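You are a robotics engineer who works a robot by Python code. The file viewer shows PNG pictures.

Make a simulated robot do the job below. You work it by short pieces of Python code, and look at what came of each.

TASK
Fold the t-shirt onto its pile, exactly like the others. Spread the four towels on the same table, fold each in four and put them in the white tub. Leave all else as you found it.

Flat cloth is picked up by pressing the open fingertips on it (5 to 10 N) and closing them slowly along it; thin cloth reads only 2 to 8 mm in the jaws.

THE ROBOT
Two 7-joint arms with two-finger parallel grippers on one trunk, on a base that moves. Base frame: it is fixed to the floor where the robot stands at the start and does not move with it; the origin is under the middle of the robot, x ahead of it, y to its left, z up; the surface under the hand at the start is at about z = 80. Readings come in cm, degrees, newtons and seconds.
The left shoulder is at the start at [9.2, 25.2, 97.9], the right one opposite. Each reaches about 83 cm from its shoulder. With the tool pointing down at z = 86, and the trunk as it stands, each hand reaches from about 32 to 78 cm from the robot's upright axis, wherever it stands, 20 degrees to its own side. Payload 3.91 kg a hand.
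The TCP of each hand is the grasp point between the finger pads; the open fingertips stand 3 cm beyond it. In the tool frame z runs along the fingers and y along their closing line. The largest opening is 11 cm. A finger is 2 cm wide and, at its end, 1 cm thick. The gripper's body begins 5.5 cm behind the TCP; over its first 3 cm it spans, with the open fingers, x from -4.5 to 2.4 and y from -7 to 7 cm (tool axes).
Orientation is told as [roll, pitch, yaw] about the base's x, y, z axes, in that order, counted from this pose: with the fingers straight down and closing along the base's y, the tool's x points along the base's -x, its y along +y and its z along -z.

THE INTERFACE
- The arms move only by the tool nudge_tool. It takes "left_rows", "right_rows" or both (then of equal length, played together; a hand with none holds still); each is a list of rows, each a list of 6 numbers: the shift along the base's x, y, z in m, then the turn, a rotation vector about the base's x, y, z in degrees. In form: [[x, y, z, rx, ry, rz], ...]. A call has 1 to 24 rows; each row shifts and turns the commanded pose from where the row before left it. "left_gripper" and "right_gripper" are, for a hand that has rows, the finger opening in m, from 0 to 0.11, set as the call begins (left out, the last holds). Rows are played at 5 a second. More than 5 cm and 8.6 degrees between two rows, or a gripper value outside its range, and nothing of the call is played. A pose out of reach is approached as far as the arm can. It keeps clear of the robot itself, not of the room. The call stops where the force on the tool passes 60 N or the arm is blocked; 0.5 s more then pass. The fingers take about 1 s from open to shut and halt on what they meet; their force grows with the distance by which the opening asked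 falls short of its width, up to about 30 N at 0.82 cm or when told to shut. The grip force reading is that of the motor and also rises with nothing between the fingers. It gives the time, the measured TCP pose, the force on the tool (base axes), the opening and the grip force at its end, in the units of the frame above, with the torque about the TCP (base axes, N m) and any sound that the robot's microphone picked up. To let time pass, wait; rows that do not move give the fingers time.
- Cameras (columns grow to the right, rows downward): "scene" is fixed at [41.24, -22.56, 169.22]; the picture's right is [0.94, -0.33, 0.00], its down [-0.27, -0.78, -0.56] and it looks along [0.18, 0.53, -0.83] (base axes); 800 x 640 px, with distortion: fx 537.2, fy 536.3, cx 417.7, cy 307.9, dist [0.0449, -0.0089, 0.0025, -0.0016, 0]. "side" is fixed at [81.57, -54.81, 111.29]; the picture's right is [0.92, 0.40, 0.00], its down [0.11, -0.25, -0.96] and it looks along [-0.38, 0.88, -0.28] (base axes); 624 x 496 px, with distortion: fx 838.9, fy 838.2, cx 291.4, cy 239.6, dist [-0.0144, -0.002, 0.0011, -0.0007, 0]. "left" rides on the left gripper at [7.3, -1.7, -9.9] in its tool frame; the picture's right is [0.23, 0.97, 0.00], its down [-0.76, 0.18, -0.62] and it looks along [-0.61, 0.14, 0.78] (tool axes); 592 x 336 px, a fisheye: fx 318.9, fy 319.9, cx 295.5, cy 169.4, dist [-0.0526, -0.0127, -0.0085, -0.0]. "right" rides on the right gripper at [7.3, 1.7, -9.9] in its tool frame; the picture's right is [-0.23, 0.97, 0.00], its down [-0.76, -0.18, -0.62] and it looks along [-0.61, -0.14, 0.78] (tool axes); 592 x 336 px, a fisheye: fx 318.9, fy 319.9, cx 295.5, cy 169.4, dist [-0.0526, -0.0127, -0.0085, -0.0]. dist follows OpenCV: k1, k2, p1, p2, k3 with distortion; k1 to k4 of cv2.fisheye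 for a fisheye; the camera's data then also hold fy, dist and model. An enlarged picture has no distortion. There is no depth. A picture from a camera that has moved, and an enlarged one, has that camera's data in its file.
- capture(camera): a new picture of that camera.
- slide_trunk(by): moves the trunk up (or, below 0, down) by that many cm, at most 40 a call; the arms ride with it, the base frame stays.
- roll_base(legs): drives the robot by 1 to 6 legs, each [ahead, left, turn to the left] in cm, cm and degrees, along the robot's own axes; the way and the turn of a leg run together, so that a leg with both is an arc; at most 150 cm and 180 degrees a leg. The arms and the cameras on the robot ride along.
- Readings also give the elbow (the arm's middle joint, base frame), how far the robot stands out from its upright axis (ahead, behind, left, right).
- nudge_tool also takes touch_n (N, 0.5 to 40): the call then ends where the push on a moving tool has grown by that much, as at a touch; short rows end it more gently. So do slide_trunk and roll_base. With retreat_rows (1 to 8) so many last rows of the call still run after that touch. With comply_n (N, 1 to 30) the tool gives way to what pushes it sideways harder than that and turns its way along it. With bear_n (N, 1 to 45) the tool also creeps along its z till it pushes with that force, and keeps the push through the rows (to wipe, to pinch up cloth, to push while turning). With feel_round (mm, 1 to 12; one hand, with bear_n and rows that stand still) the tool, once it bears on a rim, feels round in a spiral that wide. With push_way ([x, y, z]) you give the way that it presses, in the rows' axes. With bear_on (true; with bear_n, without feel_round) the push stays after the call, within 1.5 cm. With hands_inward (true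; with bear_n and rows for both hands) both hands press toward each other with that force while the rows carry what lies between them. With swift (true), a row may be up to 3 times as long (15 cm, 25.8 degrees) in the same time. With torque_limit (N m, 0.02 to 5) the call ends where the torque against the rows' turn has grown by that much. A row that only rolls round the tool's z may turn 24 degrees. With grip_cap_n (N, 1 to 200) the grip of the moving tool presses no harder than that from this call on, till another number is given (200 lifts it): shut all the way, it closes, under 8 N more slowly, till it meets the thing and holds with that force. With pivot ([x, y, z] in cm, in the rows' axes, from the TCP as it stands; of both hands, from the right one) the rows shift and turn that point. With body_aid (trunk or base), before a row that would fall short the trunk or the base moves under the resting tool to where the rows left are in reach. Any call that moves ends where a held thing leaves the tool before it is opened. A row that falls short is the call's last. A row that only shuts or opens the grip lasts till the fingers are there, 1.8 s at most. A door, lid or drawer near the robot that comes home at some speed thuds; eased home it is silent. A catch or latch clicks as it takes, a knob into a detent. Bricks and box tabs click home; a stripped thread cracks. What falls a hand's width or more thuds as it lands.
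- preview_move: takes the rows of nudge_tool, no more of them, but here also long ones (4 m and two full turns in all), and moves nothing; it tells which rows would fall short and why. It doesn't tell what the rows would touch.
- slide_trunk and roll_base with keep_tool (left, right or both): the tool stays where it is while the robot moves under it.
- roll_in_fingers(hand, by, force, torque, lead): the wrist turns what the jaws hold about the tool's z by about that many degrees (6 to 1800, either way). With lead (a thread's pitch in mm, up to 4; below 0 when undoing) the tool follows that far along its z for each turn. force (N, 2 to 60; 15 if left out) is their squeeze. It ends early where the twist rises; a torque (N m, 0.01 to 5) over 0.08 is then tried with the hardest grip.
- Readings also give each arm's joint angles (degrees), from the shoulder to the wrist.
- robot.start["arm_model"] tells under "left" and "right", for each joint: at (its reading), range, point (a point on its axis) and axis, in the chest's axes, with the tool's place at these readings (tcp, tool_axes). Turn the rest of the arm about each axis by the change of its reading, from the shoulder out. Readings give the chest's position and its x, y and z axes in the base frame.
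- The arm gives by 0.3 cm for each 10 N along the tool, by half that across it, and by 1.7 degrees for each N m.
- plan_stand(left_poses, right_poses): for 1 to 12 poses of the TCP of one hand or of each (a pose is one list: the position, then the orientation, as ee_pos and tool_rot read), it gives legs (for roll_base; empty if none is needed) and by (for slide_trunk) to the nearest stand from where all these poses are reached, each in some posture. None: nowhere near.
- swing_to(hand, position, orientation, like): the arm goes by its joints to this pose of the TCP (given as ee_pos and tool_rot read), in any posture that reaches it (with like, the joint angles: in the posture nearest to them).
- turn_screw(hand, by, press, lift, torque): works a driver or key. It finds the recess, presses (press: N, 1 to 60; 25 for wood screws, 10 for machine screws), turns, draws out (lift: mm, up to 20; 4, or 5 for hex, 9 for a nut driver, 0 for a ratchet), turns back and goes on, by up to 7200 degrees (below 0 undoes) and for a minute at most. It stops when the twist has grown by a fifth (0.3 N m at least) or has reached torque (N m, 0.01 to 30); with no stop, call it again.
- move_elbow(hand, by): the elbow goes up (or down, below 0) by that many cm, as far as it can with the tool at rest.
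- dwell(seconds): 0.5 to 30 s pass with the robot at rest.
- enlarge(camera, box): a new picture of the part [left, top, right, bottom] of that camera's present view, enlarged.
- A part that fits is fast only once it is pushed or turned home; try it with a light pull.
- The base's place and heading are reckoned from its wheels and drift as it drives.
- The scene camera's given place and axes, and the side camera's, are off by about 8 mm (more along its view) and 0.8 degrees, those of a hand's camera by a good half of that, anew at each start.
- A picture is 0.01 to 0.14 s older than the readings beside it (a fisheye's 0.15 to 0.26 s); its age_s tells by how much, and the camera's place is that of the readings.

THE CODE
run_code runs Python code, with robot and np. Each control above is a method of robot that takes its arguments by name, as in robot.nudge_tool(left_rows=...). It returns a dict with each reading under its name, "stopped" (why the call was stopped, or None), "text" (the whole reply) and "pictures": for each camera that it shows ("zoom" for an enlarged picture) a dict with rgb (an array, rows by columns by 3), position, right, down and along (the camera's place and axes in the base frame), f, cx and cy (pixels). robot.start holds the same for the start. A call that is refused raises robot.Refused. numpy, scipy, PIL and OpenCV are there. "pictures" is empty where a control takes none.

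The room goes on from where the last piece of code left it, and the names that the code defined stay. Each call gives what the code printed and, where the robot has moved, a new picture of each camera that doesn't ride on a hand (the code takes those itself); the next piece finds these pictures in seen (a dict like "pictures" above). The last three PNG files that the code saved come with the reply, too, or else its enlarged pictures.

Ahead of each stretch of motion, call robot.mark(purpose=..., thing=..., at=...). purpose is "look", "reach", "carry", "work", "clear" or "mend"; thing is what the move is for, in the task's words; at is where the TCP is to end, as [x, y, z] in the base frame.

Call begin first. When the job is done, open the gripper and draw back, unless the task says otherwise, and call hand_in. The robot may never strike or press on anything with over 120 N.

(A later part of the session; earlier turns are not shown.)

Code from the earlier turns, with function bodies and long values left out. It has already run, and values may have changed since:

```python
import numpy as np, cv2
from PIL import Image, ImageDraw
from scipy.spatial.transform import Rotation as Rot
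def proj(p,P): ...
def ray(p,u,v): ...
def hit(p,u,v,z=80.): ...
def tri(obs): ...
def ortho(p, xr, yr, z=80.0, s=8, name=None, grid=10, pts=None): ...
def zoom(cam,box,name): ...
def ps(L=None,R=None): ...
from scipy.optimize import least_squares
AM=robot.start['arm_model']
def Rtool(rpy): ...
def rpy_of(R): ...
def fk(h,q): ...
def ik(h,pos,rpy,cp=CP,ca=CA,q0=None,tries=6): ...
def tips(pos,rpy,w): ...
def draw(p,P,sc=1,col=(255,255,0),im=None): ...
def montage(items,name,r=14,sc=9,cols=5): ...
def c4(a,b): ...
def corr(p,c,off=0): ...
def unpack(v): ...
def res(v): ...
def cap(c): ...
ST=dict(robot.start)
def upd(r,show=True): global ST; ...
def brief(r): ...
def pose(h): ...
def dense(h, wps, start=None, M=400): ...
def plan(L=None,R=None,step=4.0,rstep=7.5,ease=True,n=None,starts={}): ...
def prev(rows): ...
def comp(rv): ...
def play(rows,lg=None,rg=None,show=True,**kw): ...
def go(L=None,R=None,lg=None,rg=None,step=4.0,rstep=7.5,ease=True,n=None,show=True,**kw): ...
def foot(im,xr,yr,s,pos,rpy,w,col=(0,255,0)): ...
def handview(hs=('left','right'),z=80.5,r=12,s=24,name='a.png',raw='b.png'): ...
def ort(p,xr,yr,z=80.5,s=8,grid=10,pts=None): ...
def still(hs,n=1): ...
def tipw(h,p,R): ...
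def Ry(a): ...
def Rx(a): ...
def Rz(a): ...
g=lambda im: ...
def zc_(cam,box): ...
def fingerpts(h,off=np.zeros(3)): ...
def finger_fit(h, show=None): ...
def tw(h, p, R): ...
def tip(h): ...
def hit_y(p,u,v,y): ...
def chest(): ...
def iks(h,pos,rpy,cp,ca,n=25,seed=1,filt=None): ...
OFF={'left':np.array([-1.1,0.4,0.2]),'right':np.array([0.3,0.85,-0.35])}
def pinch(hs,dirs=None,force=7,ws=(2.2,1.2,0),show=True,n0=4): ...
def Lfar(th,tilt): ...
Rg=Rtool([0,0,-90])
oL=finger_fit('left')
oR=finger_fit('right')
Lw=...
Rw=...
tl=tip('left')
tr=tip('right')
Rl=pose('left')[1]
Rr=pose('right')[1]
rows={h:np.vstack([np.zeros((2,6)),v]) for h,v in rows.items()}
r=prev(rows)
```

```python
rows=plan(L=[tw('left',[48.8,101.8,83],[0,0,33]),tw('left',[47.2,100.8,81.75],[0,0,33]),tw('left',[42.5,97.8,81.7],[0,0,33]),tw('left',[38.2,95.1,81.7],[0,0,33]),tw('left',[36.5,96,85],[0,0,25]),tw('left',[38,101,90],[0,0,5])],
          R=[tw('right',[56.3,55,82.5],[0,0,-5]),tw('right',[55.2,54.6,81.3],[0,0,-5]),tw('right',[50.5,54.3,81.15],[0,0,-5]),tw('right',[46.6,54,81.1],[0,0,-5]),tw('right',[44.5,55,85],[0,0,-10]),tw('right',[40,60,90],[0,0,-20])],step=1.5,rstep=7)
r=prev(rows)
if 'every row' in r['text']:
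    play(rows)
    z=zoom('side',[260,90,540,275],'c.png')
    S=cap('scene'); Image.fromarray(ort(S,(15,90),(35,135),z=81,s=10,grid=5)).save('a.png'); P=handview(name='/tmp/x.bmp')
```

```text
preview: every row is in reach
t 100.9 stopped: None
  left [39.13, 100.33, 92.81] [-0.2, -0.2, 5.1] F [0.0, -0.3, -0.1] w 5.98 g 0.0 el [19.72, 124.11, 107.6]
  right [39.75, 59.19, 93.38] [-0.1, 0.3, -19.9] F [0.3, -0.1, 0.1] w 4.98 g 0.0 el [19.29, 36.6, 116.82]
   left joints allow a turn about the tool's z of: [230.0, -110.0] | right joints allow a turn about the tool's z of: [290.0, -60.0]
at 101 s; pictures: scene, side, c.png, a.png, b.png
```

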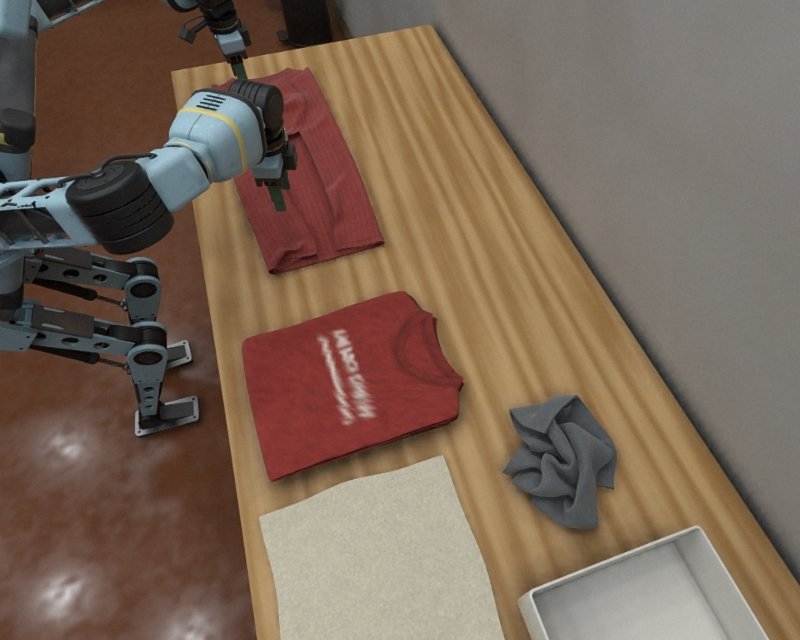

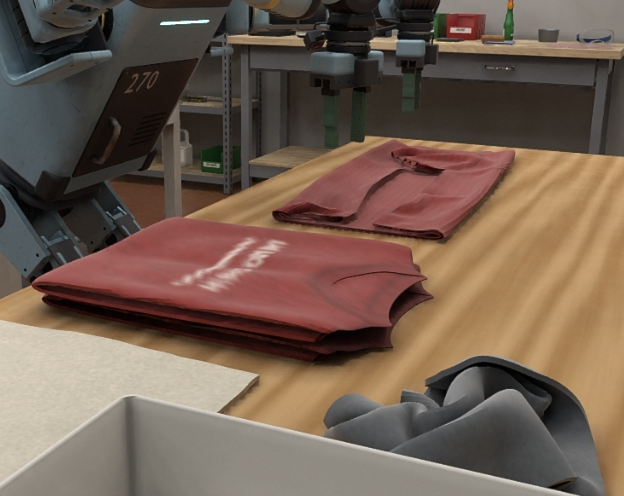

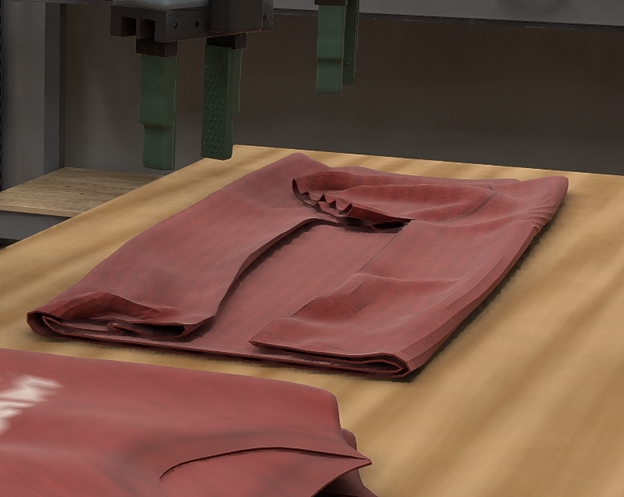

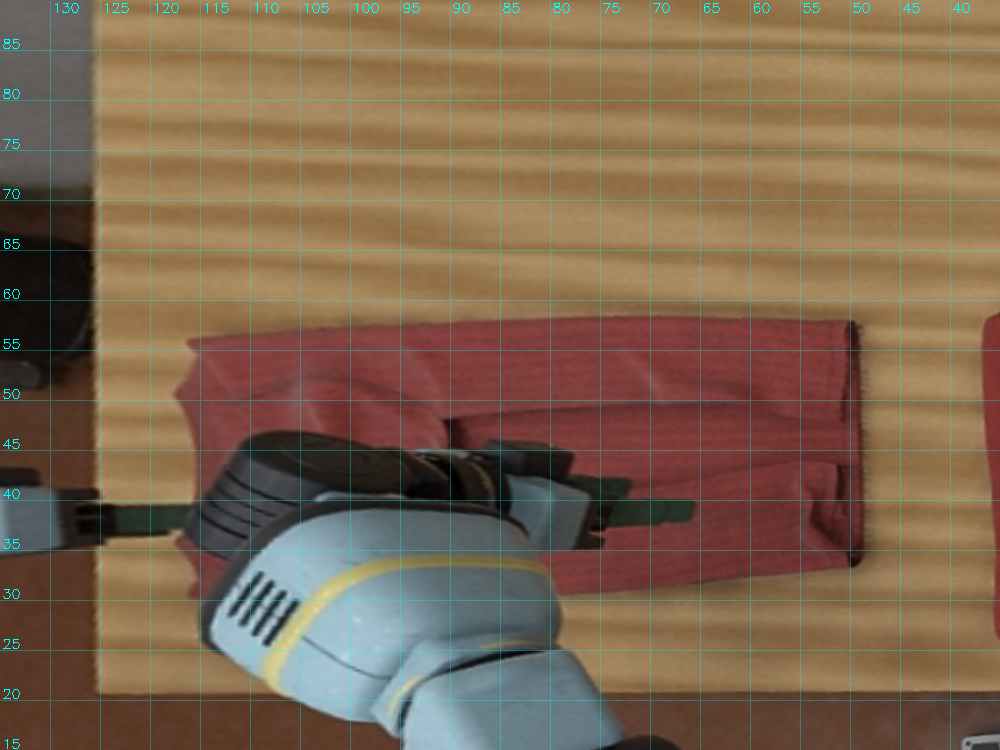

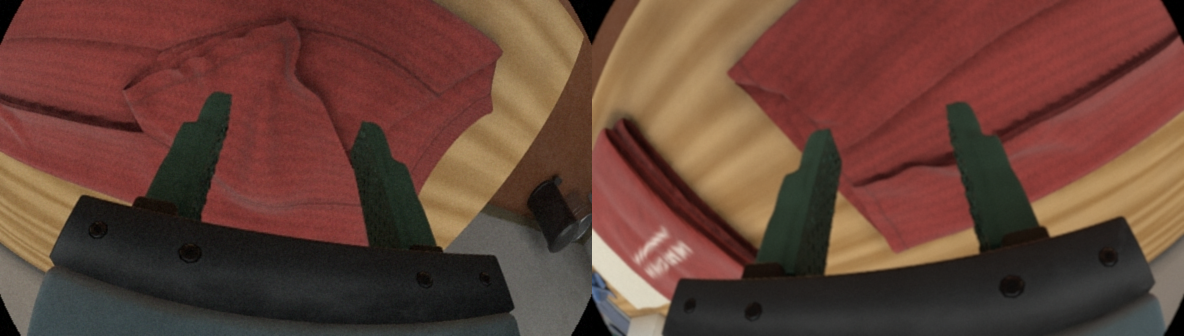

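```python
cp0,ca0=chest(); bx,by,bh=ST['robot x, y, heading']
# chest in the robot's own frame
def chest_rel():
    cp,ca=chest(); bx,by,bh=ST['robot x, y, heading']; hd=np.degrees(np.arctan2(-ca[0,1],ca[1,1]))
    return Rz(-hd)@(cp-[bx,by,0]),Rz(-hd)@ca
CR=chest_rel(); print(CR)
def at_stand(x,y,hd,cr=None):
    cr=cr or CR; return Rz(hd)@cr[0]+[x,y,0],Rz(hd)@cr[1]
def ikR(h,pos,R,cp,ca,q0,zel=None):
    lo,hi=np.array(AM[h]['range']).T; pt=ca.T@(np.array(pos)-cp); Rt=ca.T@R; s=np.clip(q0,lo+2.1,hi-2.1)
    def f(q):
        p,Rr,pts=fk(h,q); el=cp+ca@pts[3]
        return np.r_[p-pt,Rot.from_matrix(Rr@Rt.T).as_rotvec()*30,(q-s)*1e-3,(el[2]-(zel or cp[2]+3))*5e-3]
    r=least_squares(f,s,bounds=(lo+2,hi-2),max_nfev=60); p,Rr,pts=fk(h,r.x)
    return np.linalg.norm(r.fun[:6]),r.x,cp+np.vstack([pts,p])@ca.T
def segd(a,b,c,d):
    t=np.linspace(0,1,15)[:,None]; A=a+t*(b-a); B=c+t*(d-c); return np.linalg.norm(A[:,None]-B[None],axis=2).min()
def check(stand,L,R,cr=None,q0=None):
    cp,ca=at_stand(*stand,cr); q=dict(q0 or {h:np.array(ST[h+'_joint angles']) for h in('left','right')})
    for l,r in zip(L,R):
        o={}
        for h,w in(('left',l),('right',r)):
            if w is None: continue
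            Rm=np.array(w[1]) if np.ndim(w[1])==2 else Rtool(w[1]); o[h]=ikR(h,w[0],Rm,cp,ca,q[h]); q[h]=o[h][1]
        s=' | '.join(f"{h[0]} e{v[0]:.1f} {np.round(v[1]).astype(int).tolist()} elz{v[2][3][2]:.0f}" for h,v in o.items())
        if len(o)==2:
            a,b=o['left'][2],o['right'][2]; s+=' gap %.0f'%min(segd(a[i],a[j],b[k],b[m]) for i,j in((3,5),(5,7)) for k,m in((3,5),(5,7)))
        print(s)
    return q
def hemw(y,z,t,f): return tw('left',[55.8-1.7*f,y,z],Rx(t)@Rtool([0,0,0])),tw('right',[35.5-1.7*f,y,z],Rx(t)@Rtool([0,0,0]))
for st0,walk in [((-2,58,0),44),((-4,60,-20),44)]:
    print(st0)
    W=[hemw(51,80.3,7,0),hemw(55,92,-15,.1),hemw(61,99,-28,.2)]; q=check(st0,[w[0] for w in W],[w[1] for w in W])
    W=[hemw(105,99,-28,.8),hemw(111,90,-38,.9),hemw(113,83.5,-42,1)]; q=check((st0[0],st0[1]+walk,st0[2]),[w[0] for w in W],[w[1] for w in W],q0=q)
```

```text
(array([  5.88,   0.11, 108.5 ]), array([[ 0.85,  0.  ,  0.52],
       [-0.  ,  1.  , -0.  ],
       [-0.52,  0.  ,  0.85]]))
(-2, 58, 0)
l e0.0 [118, -18, -98, 36, 90, -89, 54] elz105 | r e0.0 [132, 31, -111, 128, -93, 66, -84] elz112 gap 16
l e0.0 [126, 8, -88, 68, 101, -82, 60] elz110 | r e0.0 [134, 12, -91, 113, -75, 101, -79] elz115 gap 18
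l e0.0 [127, 23, -80, 78, 108, -80, 56] elz111 | r e0.0 [145, -7, -92, 92, -64, 113, -83] elz120 gap 17
l e0.0 [128, 24, -81, 81, 109, -79, 58] elz111 | r e0.0 [144, -7, -91, 93, -63, 113, -81] elz120 gap 17
l e0.0 [122, 38, -92, 89, 117, -61, 43] elz108 | r e1.7 [135, -21, -101, 80, -69, 113, -82] elz114 gap 17
l e0.0 [122, 41, -104, 88, 127, -49, 29] elz107 | r e4.8 [124, -21, -103, 79, -79, 113, -80] elz108 gap 18
(-4, 60, -20)
l e0.0 [122, 15, -101, 68, 92, -87, 72] elz107 | r e0.0 [130, 10, -108, 106, -84, 66, -106] elz112 gap 20
l e0.0 [129, 37, -91, 89, 100, -79, 71] elz111 | r e0.0 [135, -8, -91, 93, -79, 101, -100] elz115 gap 20
l e0.0 [131, 52, -84, 96, 109, -77, 65] elz111 | r e2.4 [146, -21, -90, 78, -72, 111, -103] elz120 gap 21
l e0.0 [131, 53, -84, 99, 109, -76, 67] elz111 | r e2.1 [147, -21, -90, 80, -70, 111, -101] elz120 gap 21
l e0.0 [124, 68, -94, 105, 114, -57, 50] elz108 | r e10.5 [130, -21, -92, 87, -85, 113, -94] elz112 gap 25
l e0.0 [122, 71, -104, 104, 121, -46, 36] elz107 | r e13.5 [118, -21, -96, 87, -96, 113, -93] elz106 gap 25
at 101 s; pictures: none, as the robot has not moved
```

```python
for st0,walk in [((-1,60,0),50),((-2,58,8),50)]:
    print(st0)
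    W=[hemw(51,80.3,7,0),hemw(53,90,-12,.1),hemw(57,98,-22,.2)]; q=check(st0,[w[0] for w in W],[w[1] for w in W])
    W=[hemw(107,98,-22,.8),hemw(111.5,90,-33,.9),hemw(113,83.5,-38,1),hemw(114,80.3,-7,1)]; q=check((st0[0],st0[1]+walk,st0[2]),[w[0] for w in W],[w[1] for w in W],q0=q)
S=cap('scene'); zz=zc_('scene',[255,215,400,290]); Image.fromarray(ort(zz,(28,62),(44,62),z=80.6,s=26,grid=2)).save('a.png')
```

```text
(-1, 60, 0)
l e0.0 [117, -21, -95, 33, 86, -90, 54] elz105 | r e0.0 [132, 35, -111, 132, -94, 66, -84] elz112 gap 16
l e0.0 [125, 1, -88, 63, 98, -82, 62] elz110 | r e0.0 [134, 20, -94, 122, -77, 96, -79] elz114 gap 18
l e0.0 [128, 12, -80, 73, 103, -83, 62] elz112 | r e0.0 [138, 7, -85, 108, -68, 113, -77] elz117 gap 18
l e0.0 [128, 13, -80, 76, 103, -82, 64] elz112 | r e0.0 [137, 7, -84, 110, -67, 113, -75] elz117 gap 19
l e0.0 [123, 27, -91, 88, 109, -62, 56] elz108 | r e0.0 [132, -8, -96, 98, -72, 113, -74] elz113 gap 18
l e0.0 [122, 31, -103, 89, 118, -47, 45] elz107 | r e0.0 [129, -16, -107, 91, -74, 108, -76] elz111 gap 17
l e0.0 [131, 14, -115, 81, 107, -64, 61] elz112 | r e0.0 [128, 2, -104, 111, -87, 81, -72] elz111 gap 19
(-2, 58, 8)
l e3.5 [115, -21, -90, 41, 80, -89, 54] elz104 | r e0.0 [133, 41, -113, 136, -96, 66, -78] elz112 gap 16
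l e0.0 [123, -12, -83, 46, 94, -86, 51] elz109 | r e0.0 [135, 26, -95, 126, -76, 96, -74] elz114 gap 16
l e0.0 [126, 0, -77, 58, 101, -87, 52] elz111 | r e0.0 [137, 13, -85, 111, -66, 113, -71] elz117 gap 16
l e0.0 [127, 1, -78, 62, 102, -86, 54] elz111 | r e0.0 [137, 12, -84, 112, -65, 113, -69] elz117 gap 17
l e0.0 [121, 16, -89, 75, 112, -66, 46] elz108 | r e0.0 [131, -2, -96, 100, -70, 113, -69] elz113 gap 16
l e0.0 [121, 19, -101, 76, 123, -53, 35] elz107 | r e0.0 [128, -9, -107, 93, -72, 108, -72] elz110 gap 15
l e0.0 [130, 2, -116, 68, 113, -65, 50] elz111 | r e0.0 [128, 8, -105, 113, -87, 81, -68] elz111 gap 16
at 101 s; pictures: a.png
```

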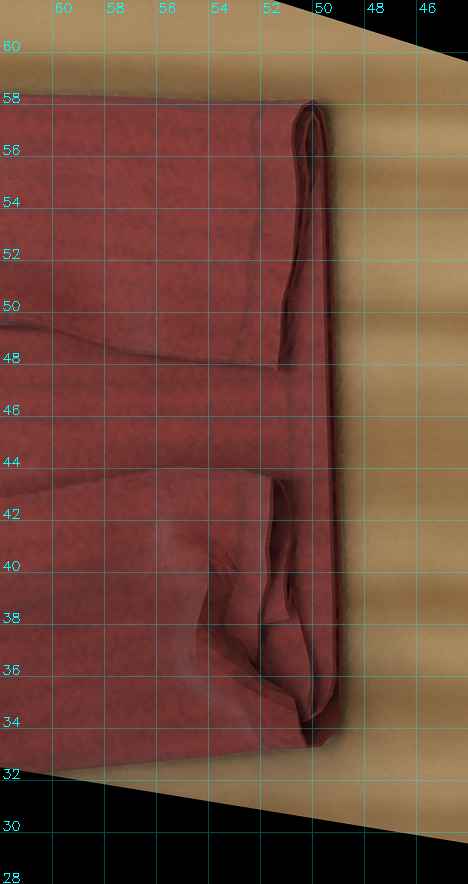

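```python
robot.mark(purpose='reach',thing='t-shirt (both hem corners)',at=[55.3,51,84])
r=robot.roll_base(legs=[[14,-21,-2]]); upd(r); print(r['robot x, y, heading'])
Rp=Rx(6)@Rtool([0,0,0])
rows=plan(L=[tw('left',[55.5,62,89],Rx(3)@Rtool([0,0,0])),tw('left',[55.3,51.4,85],Rp)],R=[tw('right',[39,45,89],Rx(3)@Rtool([0,0,-5])),tw('right',[35.7,51.4,85],Rp)],step=3.5)
r=prev(rows)
if 'every row' in r['text']:
    play(rows,lg=4.5,rg=4.5); P=handview(r=9,s=30)
```

```text
t 103.2 stopped: None
  left [53.62, 76.25, 92.8] [-0.1, -0.1, 3.0] F [0.1, -0.3, 0.2] w 5.98 g 0.2 el [35.1, 100.79, 107.6]
  right [52.73, 35.13, 93.27] [0.0, 0.4, -22.0] F [0.0, -0.2, -0.2] w 4.98 g 0.0 el [31.4, 13.4, 116.8]
[-1.3, 57.18, -2.5]
preview: every row is in reach
t 106.2 stopped: None
  left [56.35, 50.43, 87.8] [5.6, -0.1, 0.0] F [-0.3, 0.0, 0.0] w 4.49 g 0.1 el [39.91, 74.71, 106.31]
  right [35.34, 50.35, 88.43] [5.9, 0.1, 0.1] F [0.1, 0.1, 0.1] w 4.49 g 0.1 el [34.5, 18.93, 116.5]
   left joints allow a turn about the tool's z of: [230.0, -110.0] | right joints allow a turn about the tool's z of: [270.0, -80.0]
at 106 s; pictures: scene, side, a.png, b.png
```

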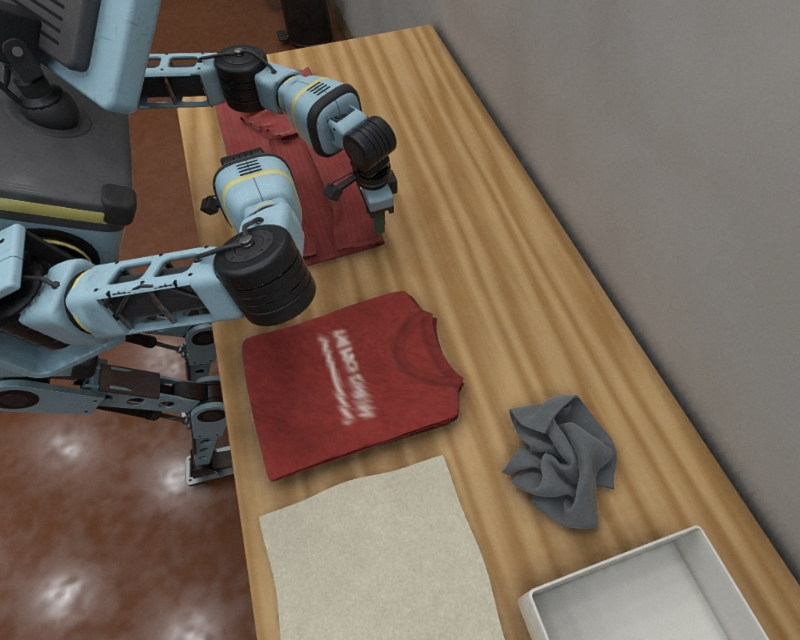

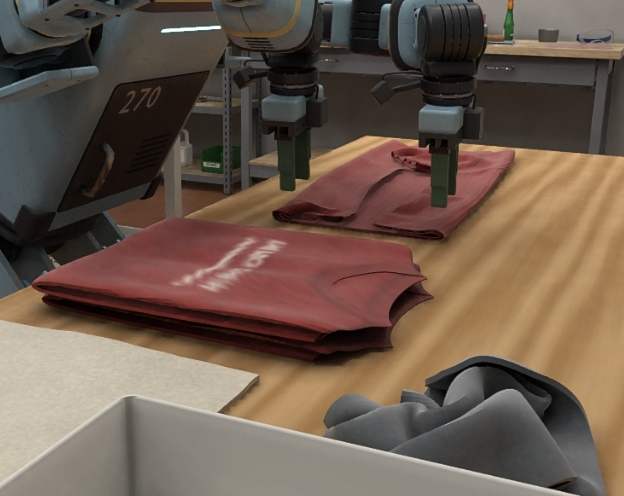

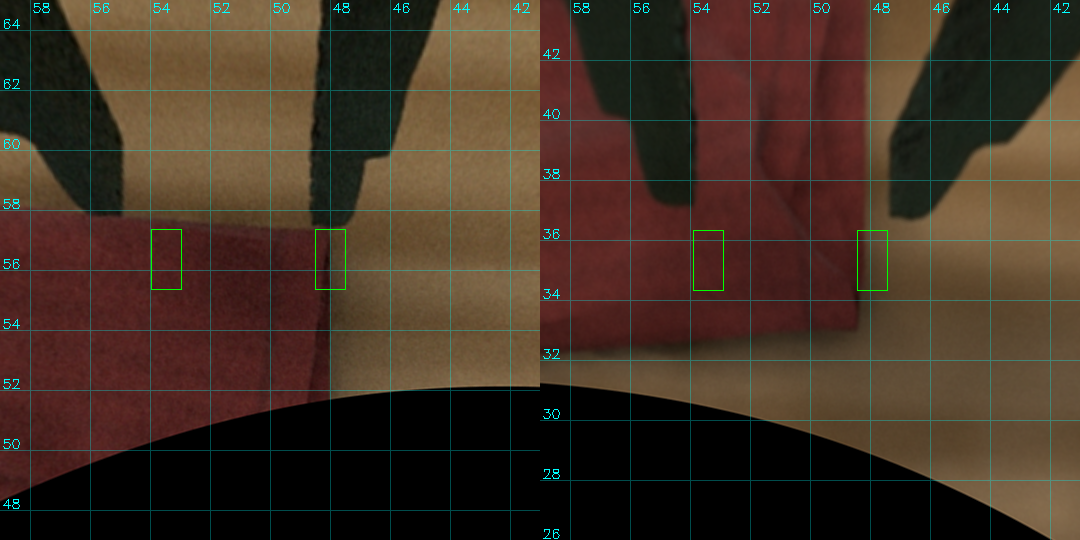

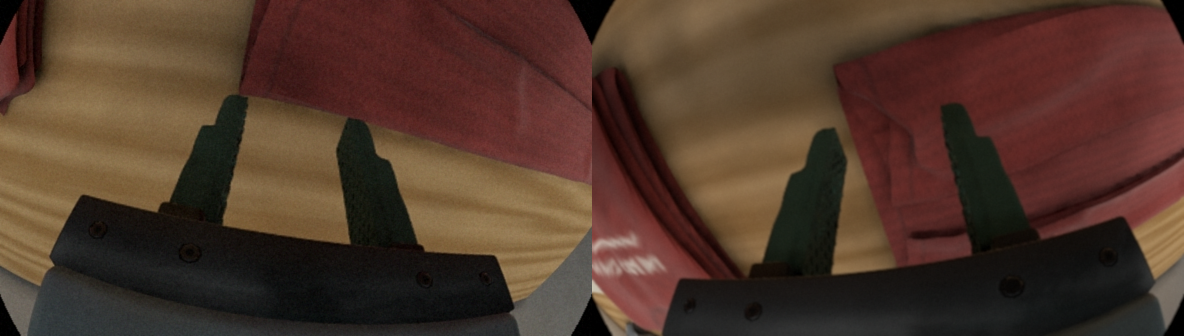

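```python
OFF={'left':np.array([0.7,1.5,0.2]),'right':np.array([0.3,0.95,-0.35])}
pl,_=pose('left'); pr,_=pose('right')
go(L=[([54.7,49.7,84.0],Rp)],R=[([35.5,49.9,84.6],Rp)],step=2,show=False)
def pinch(hs,dirs=None,force=7,ws=(2.2,1.2,0),show=True,n0=4):
    r=play(still(hs,n0),bear_n=force,show=False)
    if show: print('touch',[(h,r[h+'_ee_pos'],r[h+'_ft_force'][2]) for h in hs])
    for w in ws:
        rows={}
        for h in hs:
            d=np.zeros(6)
            if dirs and h in dirs:
                y=pose(h)[1][:,1]; y=y*np.sign(y[:2]@np.array(dirs[h])); d[:3]=y*(ST[h+'_grip_width']-max(w,.6))/200
            rows[h]=np.array([d] if w>0 or not dirs else [d,np.zeros(6)])
        r=play(rows,lg=w if 'left' in hs else None,rg=w if 'right' in hs else None,bear_n=force,show=False)
        if show: print(w,[(h,r[h+'_ee_pos'],r[h+'_grip_width'],r[h+'_ft_force'][2],r[h+'_gripper_force']) for h in hs],r['time'])
    return r
r=pinch(('left','right'),{'left':(0,1),'right':(0,1)},ws=(3.4,2.4,1.5,0),n0=5)
P=handview(r=9,s=30); z=zoom('side',[255,150,475,260],'c.png')
```

```text
touch [('left', [54.73, 49.82, 83.04], 7.7), ('right', [35.52, 49.98, 83.54], 2.5)]
3.4 [('left', [54.66, 50.17, 83.01], 3.32, 6.2, 1.7), ('right', [35.48, 50.47, 83.58], 3.38, 0.8, 0.5)] 109.7
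2.4 [('left', [54.64, 50.8, 83.01], 2.35, 4.9, 0.1), ('right', [35.46, 50.99, 83.54], 2.4, 2.5, 0.6)] 110.5
1.5 [('left', [54.66, 51.15, 83.04], 1.38, 6.6, 1.0), ('right', [35.47, 51.41, 83.52], 1.43, 5.6, 1.0)] 111.5
0 [('left', [54.64, 51.58, 83.07], 0.63, 6.8, 12.4), ('right', [35.5, 51.84, 83.55], 0.7, 6.1, 7.2)] 112.3
at 112 s; pictures: scene, side, a.png, b.png, c.png
```

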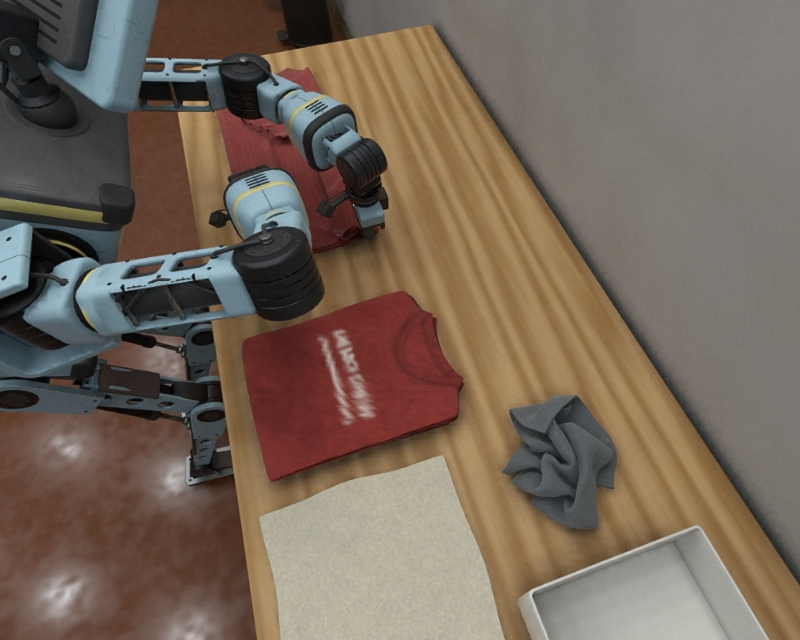

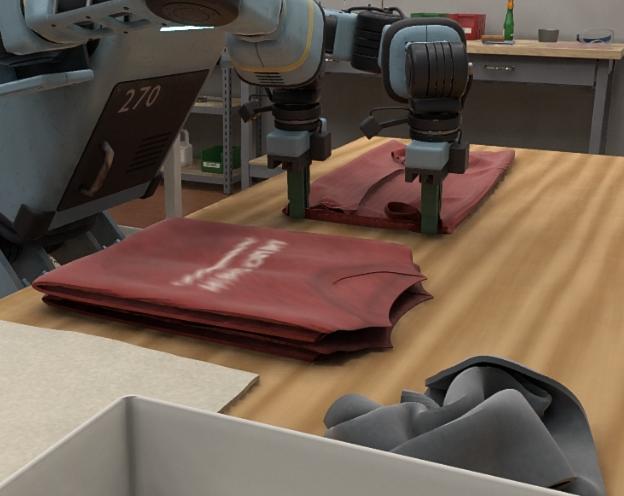

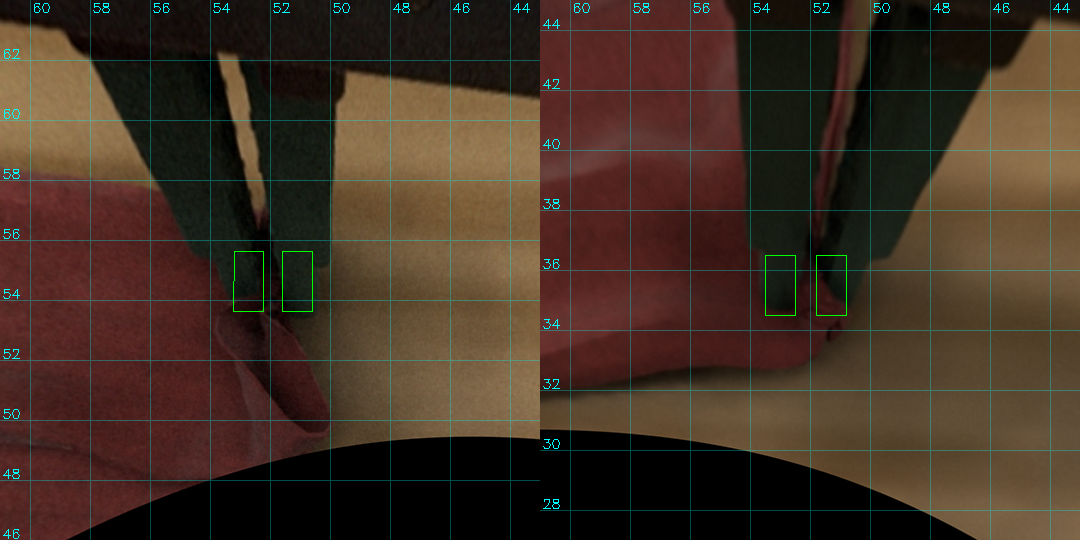

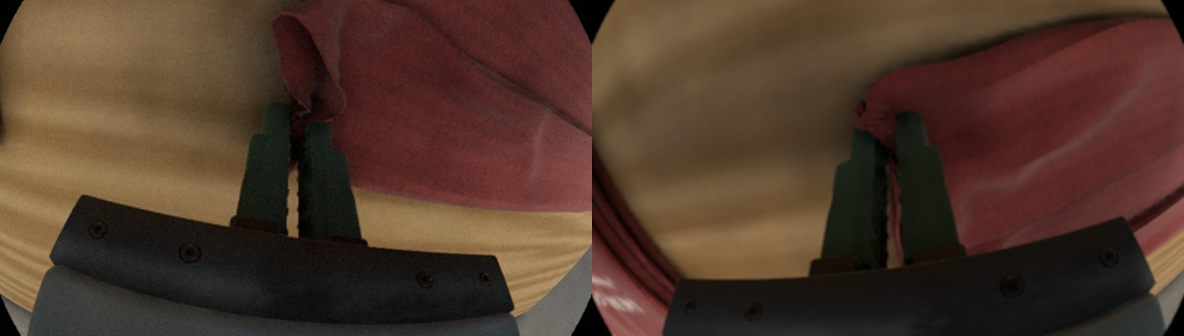

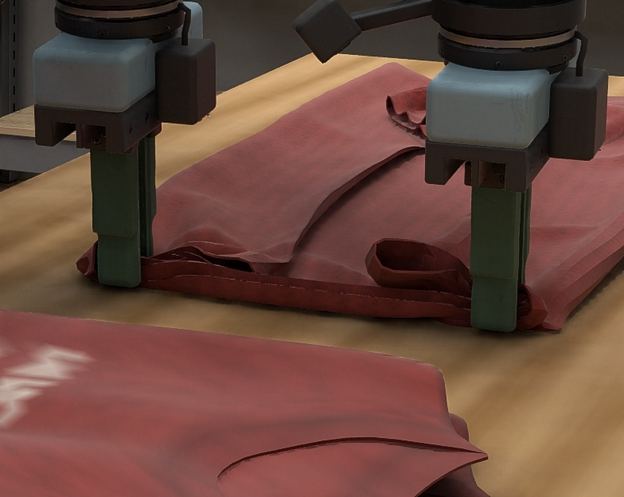

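```python
robot.mark(purpose='work',thing='t-shirt: fold the hem up to the shoulders',at=[54,110,86])
def hw(y,z,t,f): return tw('left',[55.4-1.7*f,y+.15,z],Rx(t)@Rtool([0,0,0])),tw('right',[35.8-1.7*f,y-.15,z],Rx(t)@Rtool([0,0,0]))
W=[hw(53.6,84,0,0),hw(55,90,-10,.03),hw(58,97,-20,.08)]
rows=plan(L=[w[0] for w in W],R=[w[1] for w in W],step=2.2,rstep=5); r=prev(rows)
if 'every row' in r['text']:
    play(rows); z=zoom('side',[240,40,560,275],'c.png')
    S=cap('scene'); Image.fromarray(ort(S,(15,90),(35,135),z=81,s=10,grid=5)).save('a.png'); P=handview(name='/tmp/x.bmp')
```

```text
preview: every row is in reach
t 114.9 stopped: None
  left [54.59, 57.79, 99.32] [-19.9, 0.3, 0.2] F [-0.7, -0.2, -0.4] w 0.48 g 30.9 el [39.88, 89.5, 107.38]
  right [35.36, 57.97, 99.97] [-20.3, 0.1, -0.3] F [0.5, 0.6, -0.5] w 0.58 g 3.7 el [34.01, 34.3, 123.9]
   left joints allow a turn about the tool's z of: [240.0, -100.0] | right joints allow a turn about the tool's z of: [90.0, -90.0]
at 115 s; pictures: scene, side, c.png, a.png, b.png
```

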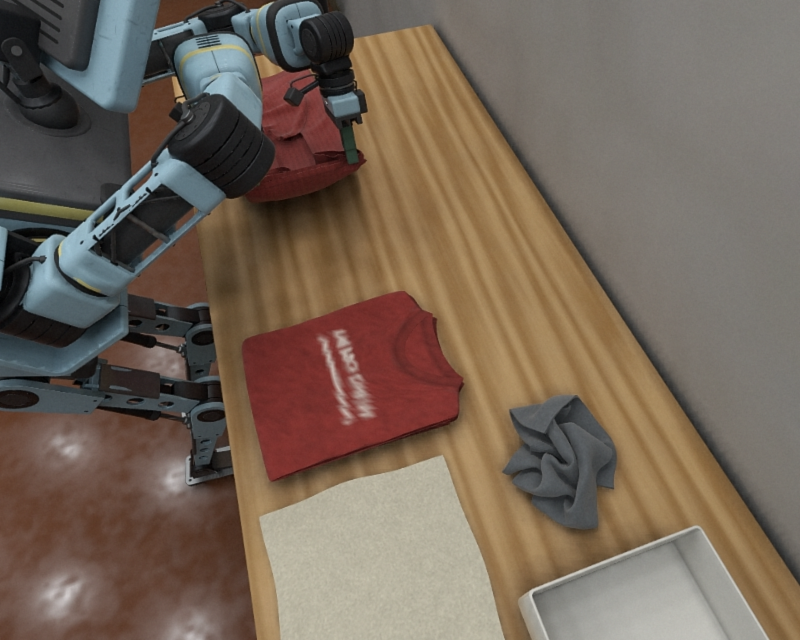

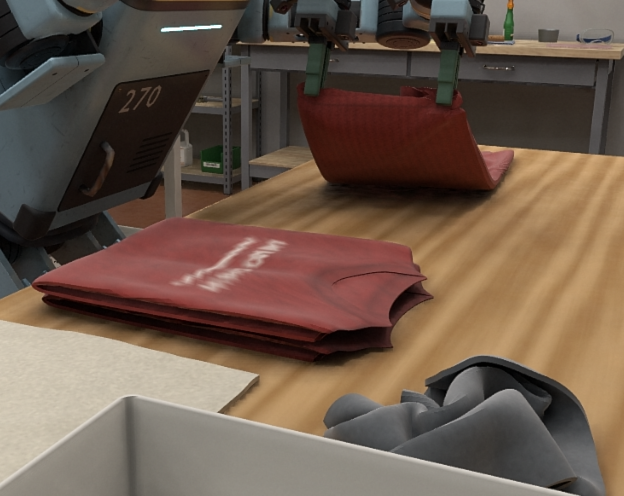

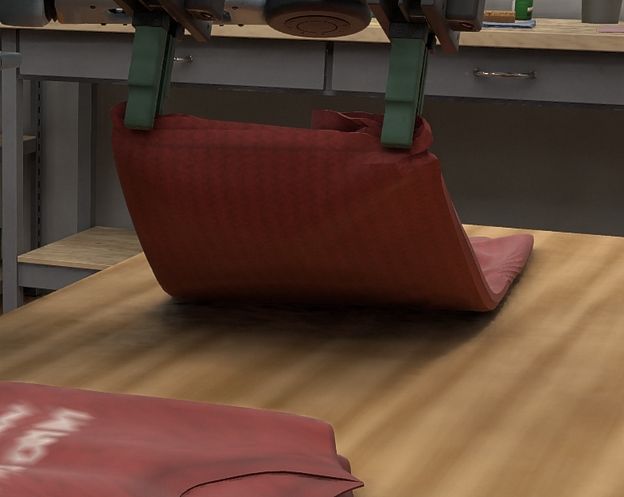

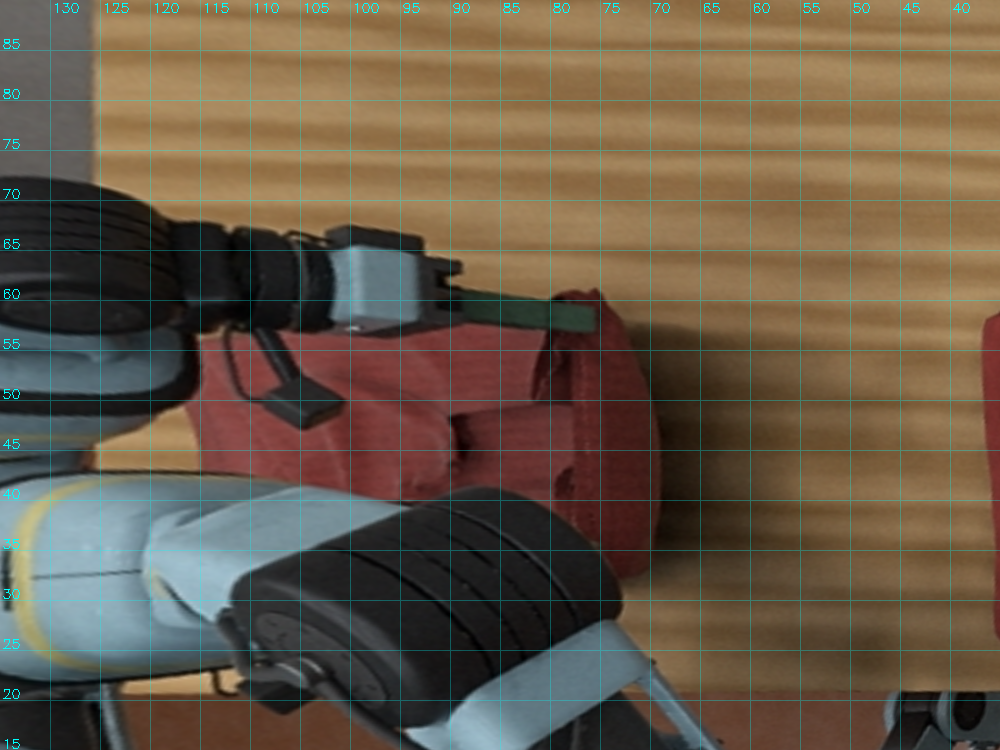

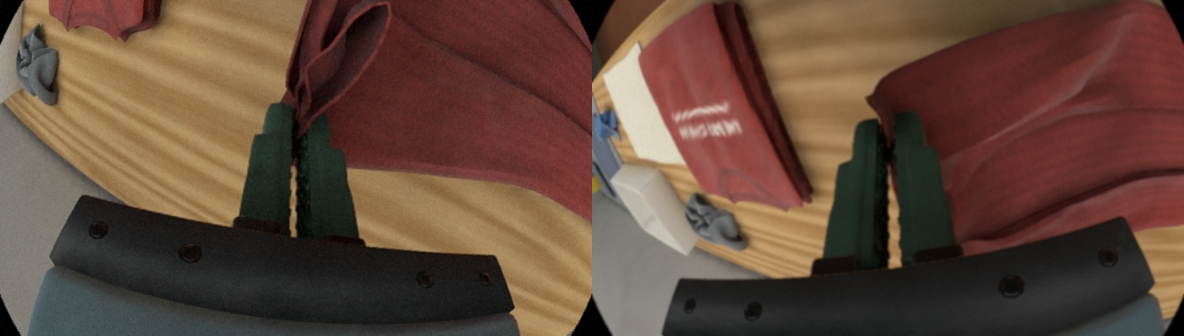

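```python
r=robot.roll_base(legs=[[-3.3,48,0]]); upd(r); print(r['robot x, y, heading'])
oL,a=finger_fit('left',1); oR,b=finger_fit('right',1); print(oL,oR)
z=zoom('side',[320,30,560,220],'c.png')
S=cap('scene'); Image.fromarray(ort(S,(15,90),(35,135),z=81,s=10,grid=5)).save('a.png'); P=handview(name='/tmp/x.bmp')
```

```text
t 120.0 stopped: None
  left [53.4, 105.07, 99.29] [-19.9, 0.3, -0.4] F [-0.5, 0.2, -0.1] w 0.48 g 30.1 el [39.01, 136.91, 107.41]
  right [34.11, 105.47, 99.95] [-20.3, 0.2, -0.8] F [0.1, 0.1, -0.6] w 0.58 g 3.8 el [32.59, 81.8, 123.89]
[-2.41, 104.93, -2.9]
[-0.93  0.36  0.97] [-0.73 -0.22  0.37]
at 120 s; pictures: scene, side, c.png, a.png, b.png
```

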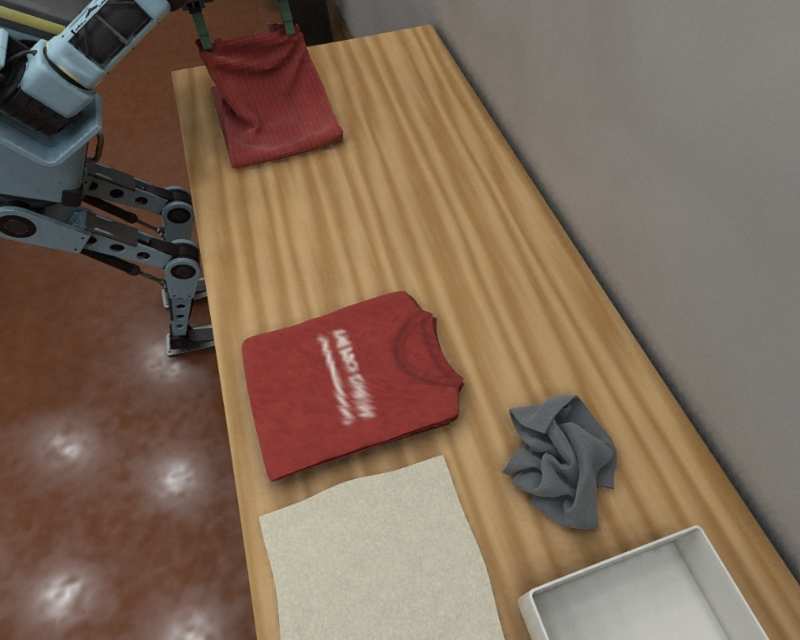

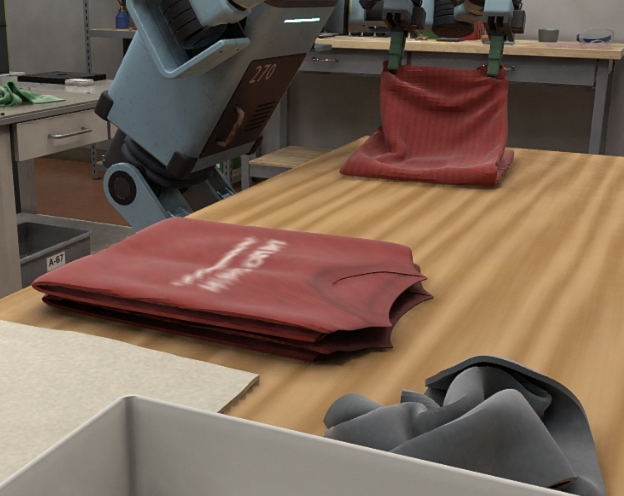

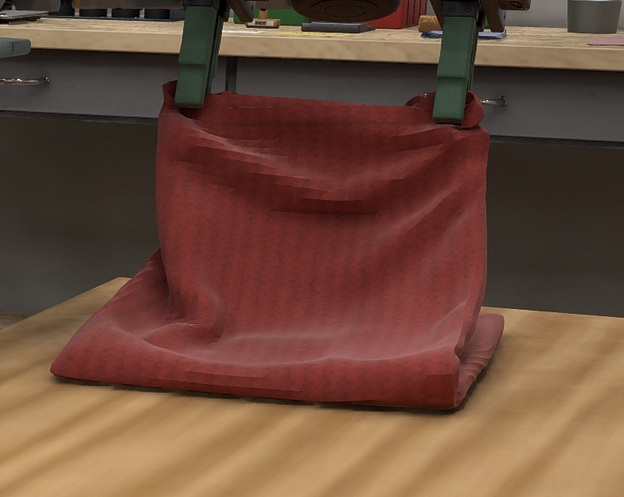

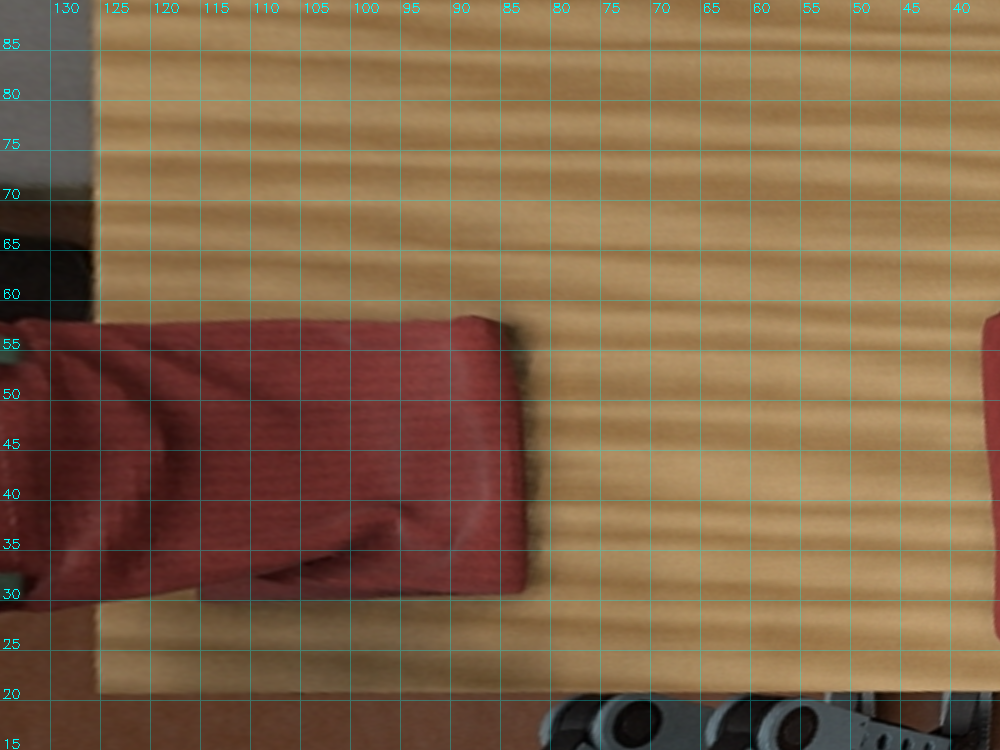

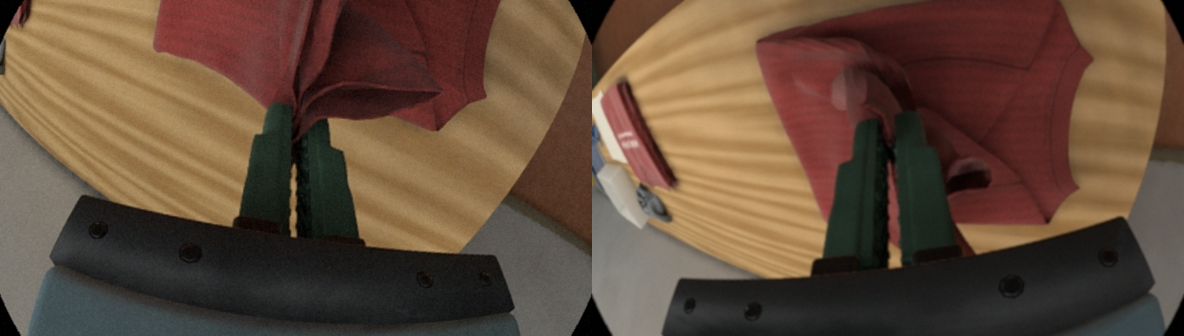

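```python
OFF={'left':np.array([-0.9,0.4,0.3]),'right':np.array([-0.6,-0.2,-0.25])}
def hw2(y,z,t): return tw('left',[53.5,y+.3,z],Rx(t)@Rtool([0,0,0])),tw('right',[33.8,y,z],Rx(t)@Rtool([0,0,0]))
W=[hw2(107.8,92.5,-27),hw2(110,88,-33),hw2(111.2,84.3,-36)]
rows=plan(L=[w[0] for w in W],R=[w[1] for w in W],step=1.8,rstep=5); r=prev(rows)
if 'every row' in r['text']:
    play(rows); z=zoom('side',[320,70,540,220],'c.png')
    S=cap('scene'); Image.fromarray(ort(S,(15,75),(70,135),z=82,s=14,grid=5)).save('a.png'); P=handview(name='/tmp/x.bmp')
```

```text
preview: right hand would fall short: row 5, 6, 7, 8, 9, 10 (row 5: the arm would meet the robot's body; short by 0.8 cm and 1.0 degrees; no clear posture reaches the last pose from here; it does with the base 7.1 cm ahead and 7.1 to the left; it does with the tool turned by [15.0, 0.0, 0.0] degrees about the base axes; with body_aid the robot looks for a place from which the rows are in reach)
at 120 s; pictures: scene, side
```

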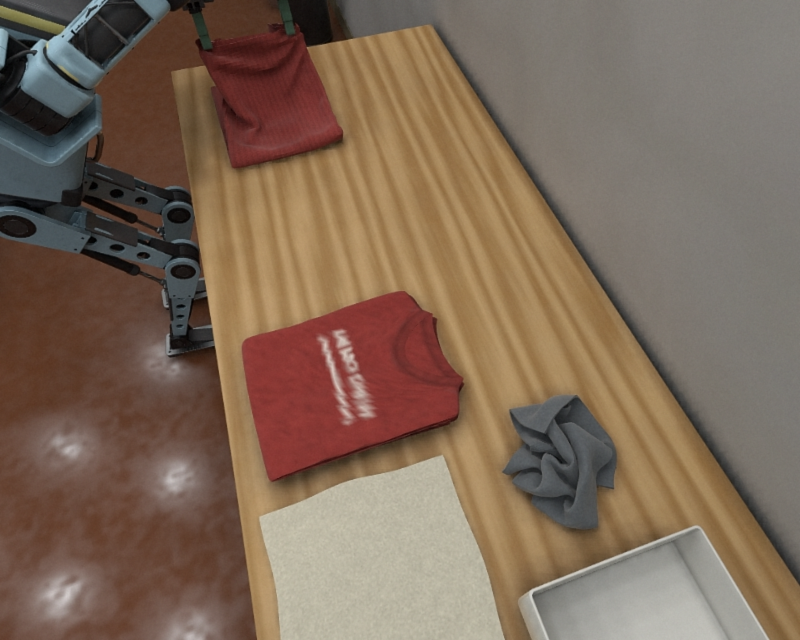

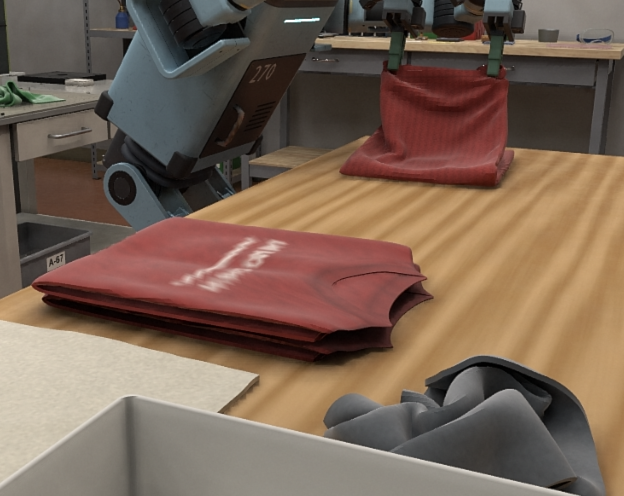

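```python
r=robot.roll_base(legs=[[0,11,0]],keep_tool='both'); upd(r); print(r['robot x, y, heading'])
rows=plan(L=[w[0] for w in W],R=[w[1] for w in W],step=1.8,rstep=5); r=prev(rows)
if 'every row' in r['text']:
    play(rows); z=zoom('side',[320,70,540,220],'c.png')
    S=cap('scene'); Image.fromarray(ort(S,(15,75),(70,135),z=82,s=14,grid=5)).save('a.png'); P=handview(name='/tmp/x.bmp')
```

```text
t 124.4 stopped: stopped in leg 1: the robot was blocked (the scanner: something stands in the base's way); the commanded pose is now the measured one
  left [53.38, 105.0, 99.24] [-19.8, 0.3, -0.3] F [-0.9, -0.1, -0.1] w 0.48 g 30.2 el [40.1, 137.73, 108.0]
  right [34.15, 105.31, 99.91] [-20.3, 0.1, -0.7] F [0.1, 0.2, -0.6] w 0.58 g 3.7 el [32.31, 81.79, 124.3]
   stops so far: 1 | stopped in leg 1: the robot was blocked (the scanner: something stands in the base's way); the commanded pose is now the measured one
[-2.19, 113.34, -3.2]
preview: every row is in reach
t 127.6 stopped: None
  left [54.39, 112.94, 86.45] [-36.0, 0.1, 0.0] F [-1.0, -0.5, 0.3] w 0.46 g 30.0 el [36.61, 148.88, 97.1]
  right [34.38, 113.16, 86.98] [-36.0, 0.1, -0.2] F [0.1, 0.1, -1.0] w 0.58 g 3.7 el [36.11, 95.4, 112.9]
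   left joints allow a turn about the tool's z of: [230.0, -110.0] | right joints allow a turn about the tool's z of: [10.0, -90.0] | stops so far: 1
at 128 s; pictures: scene, side, c.png, a.png, b.png
```

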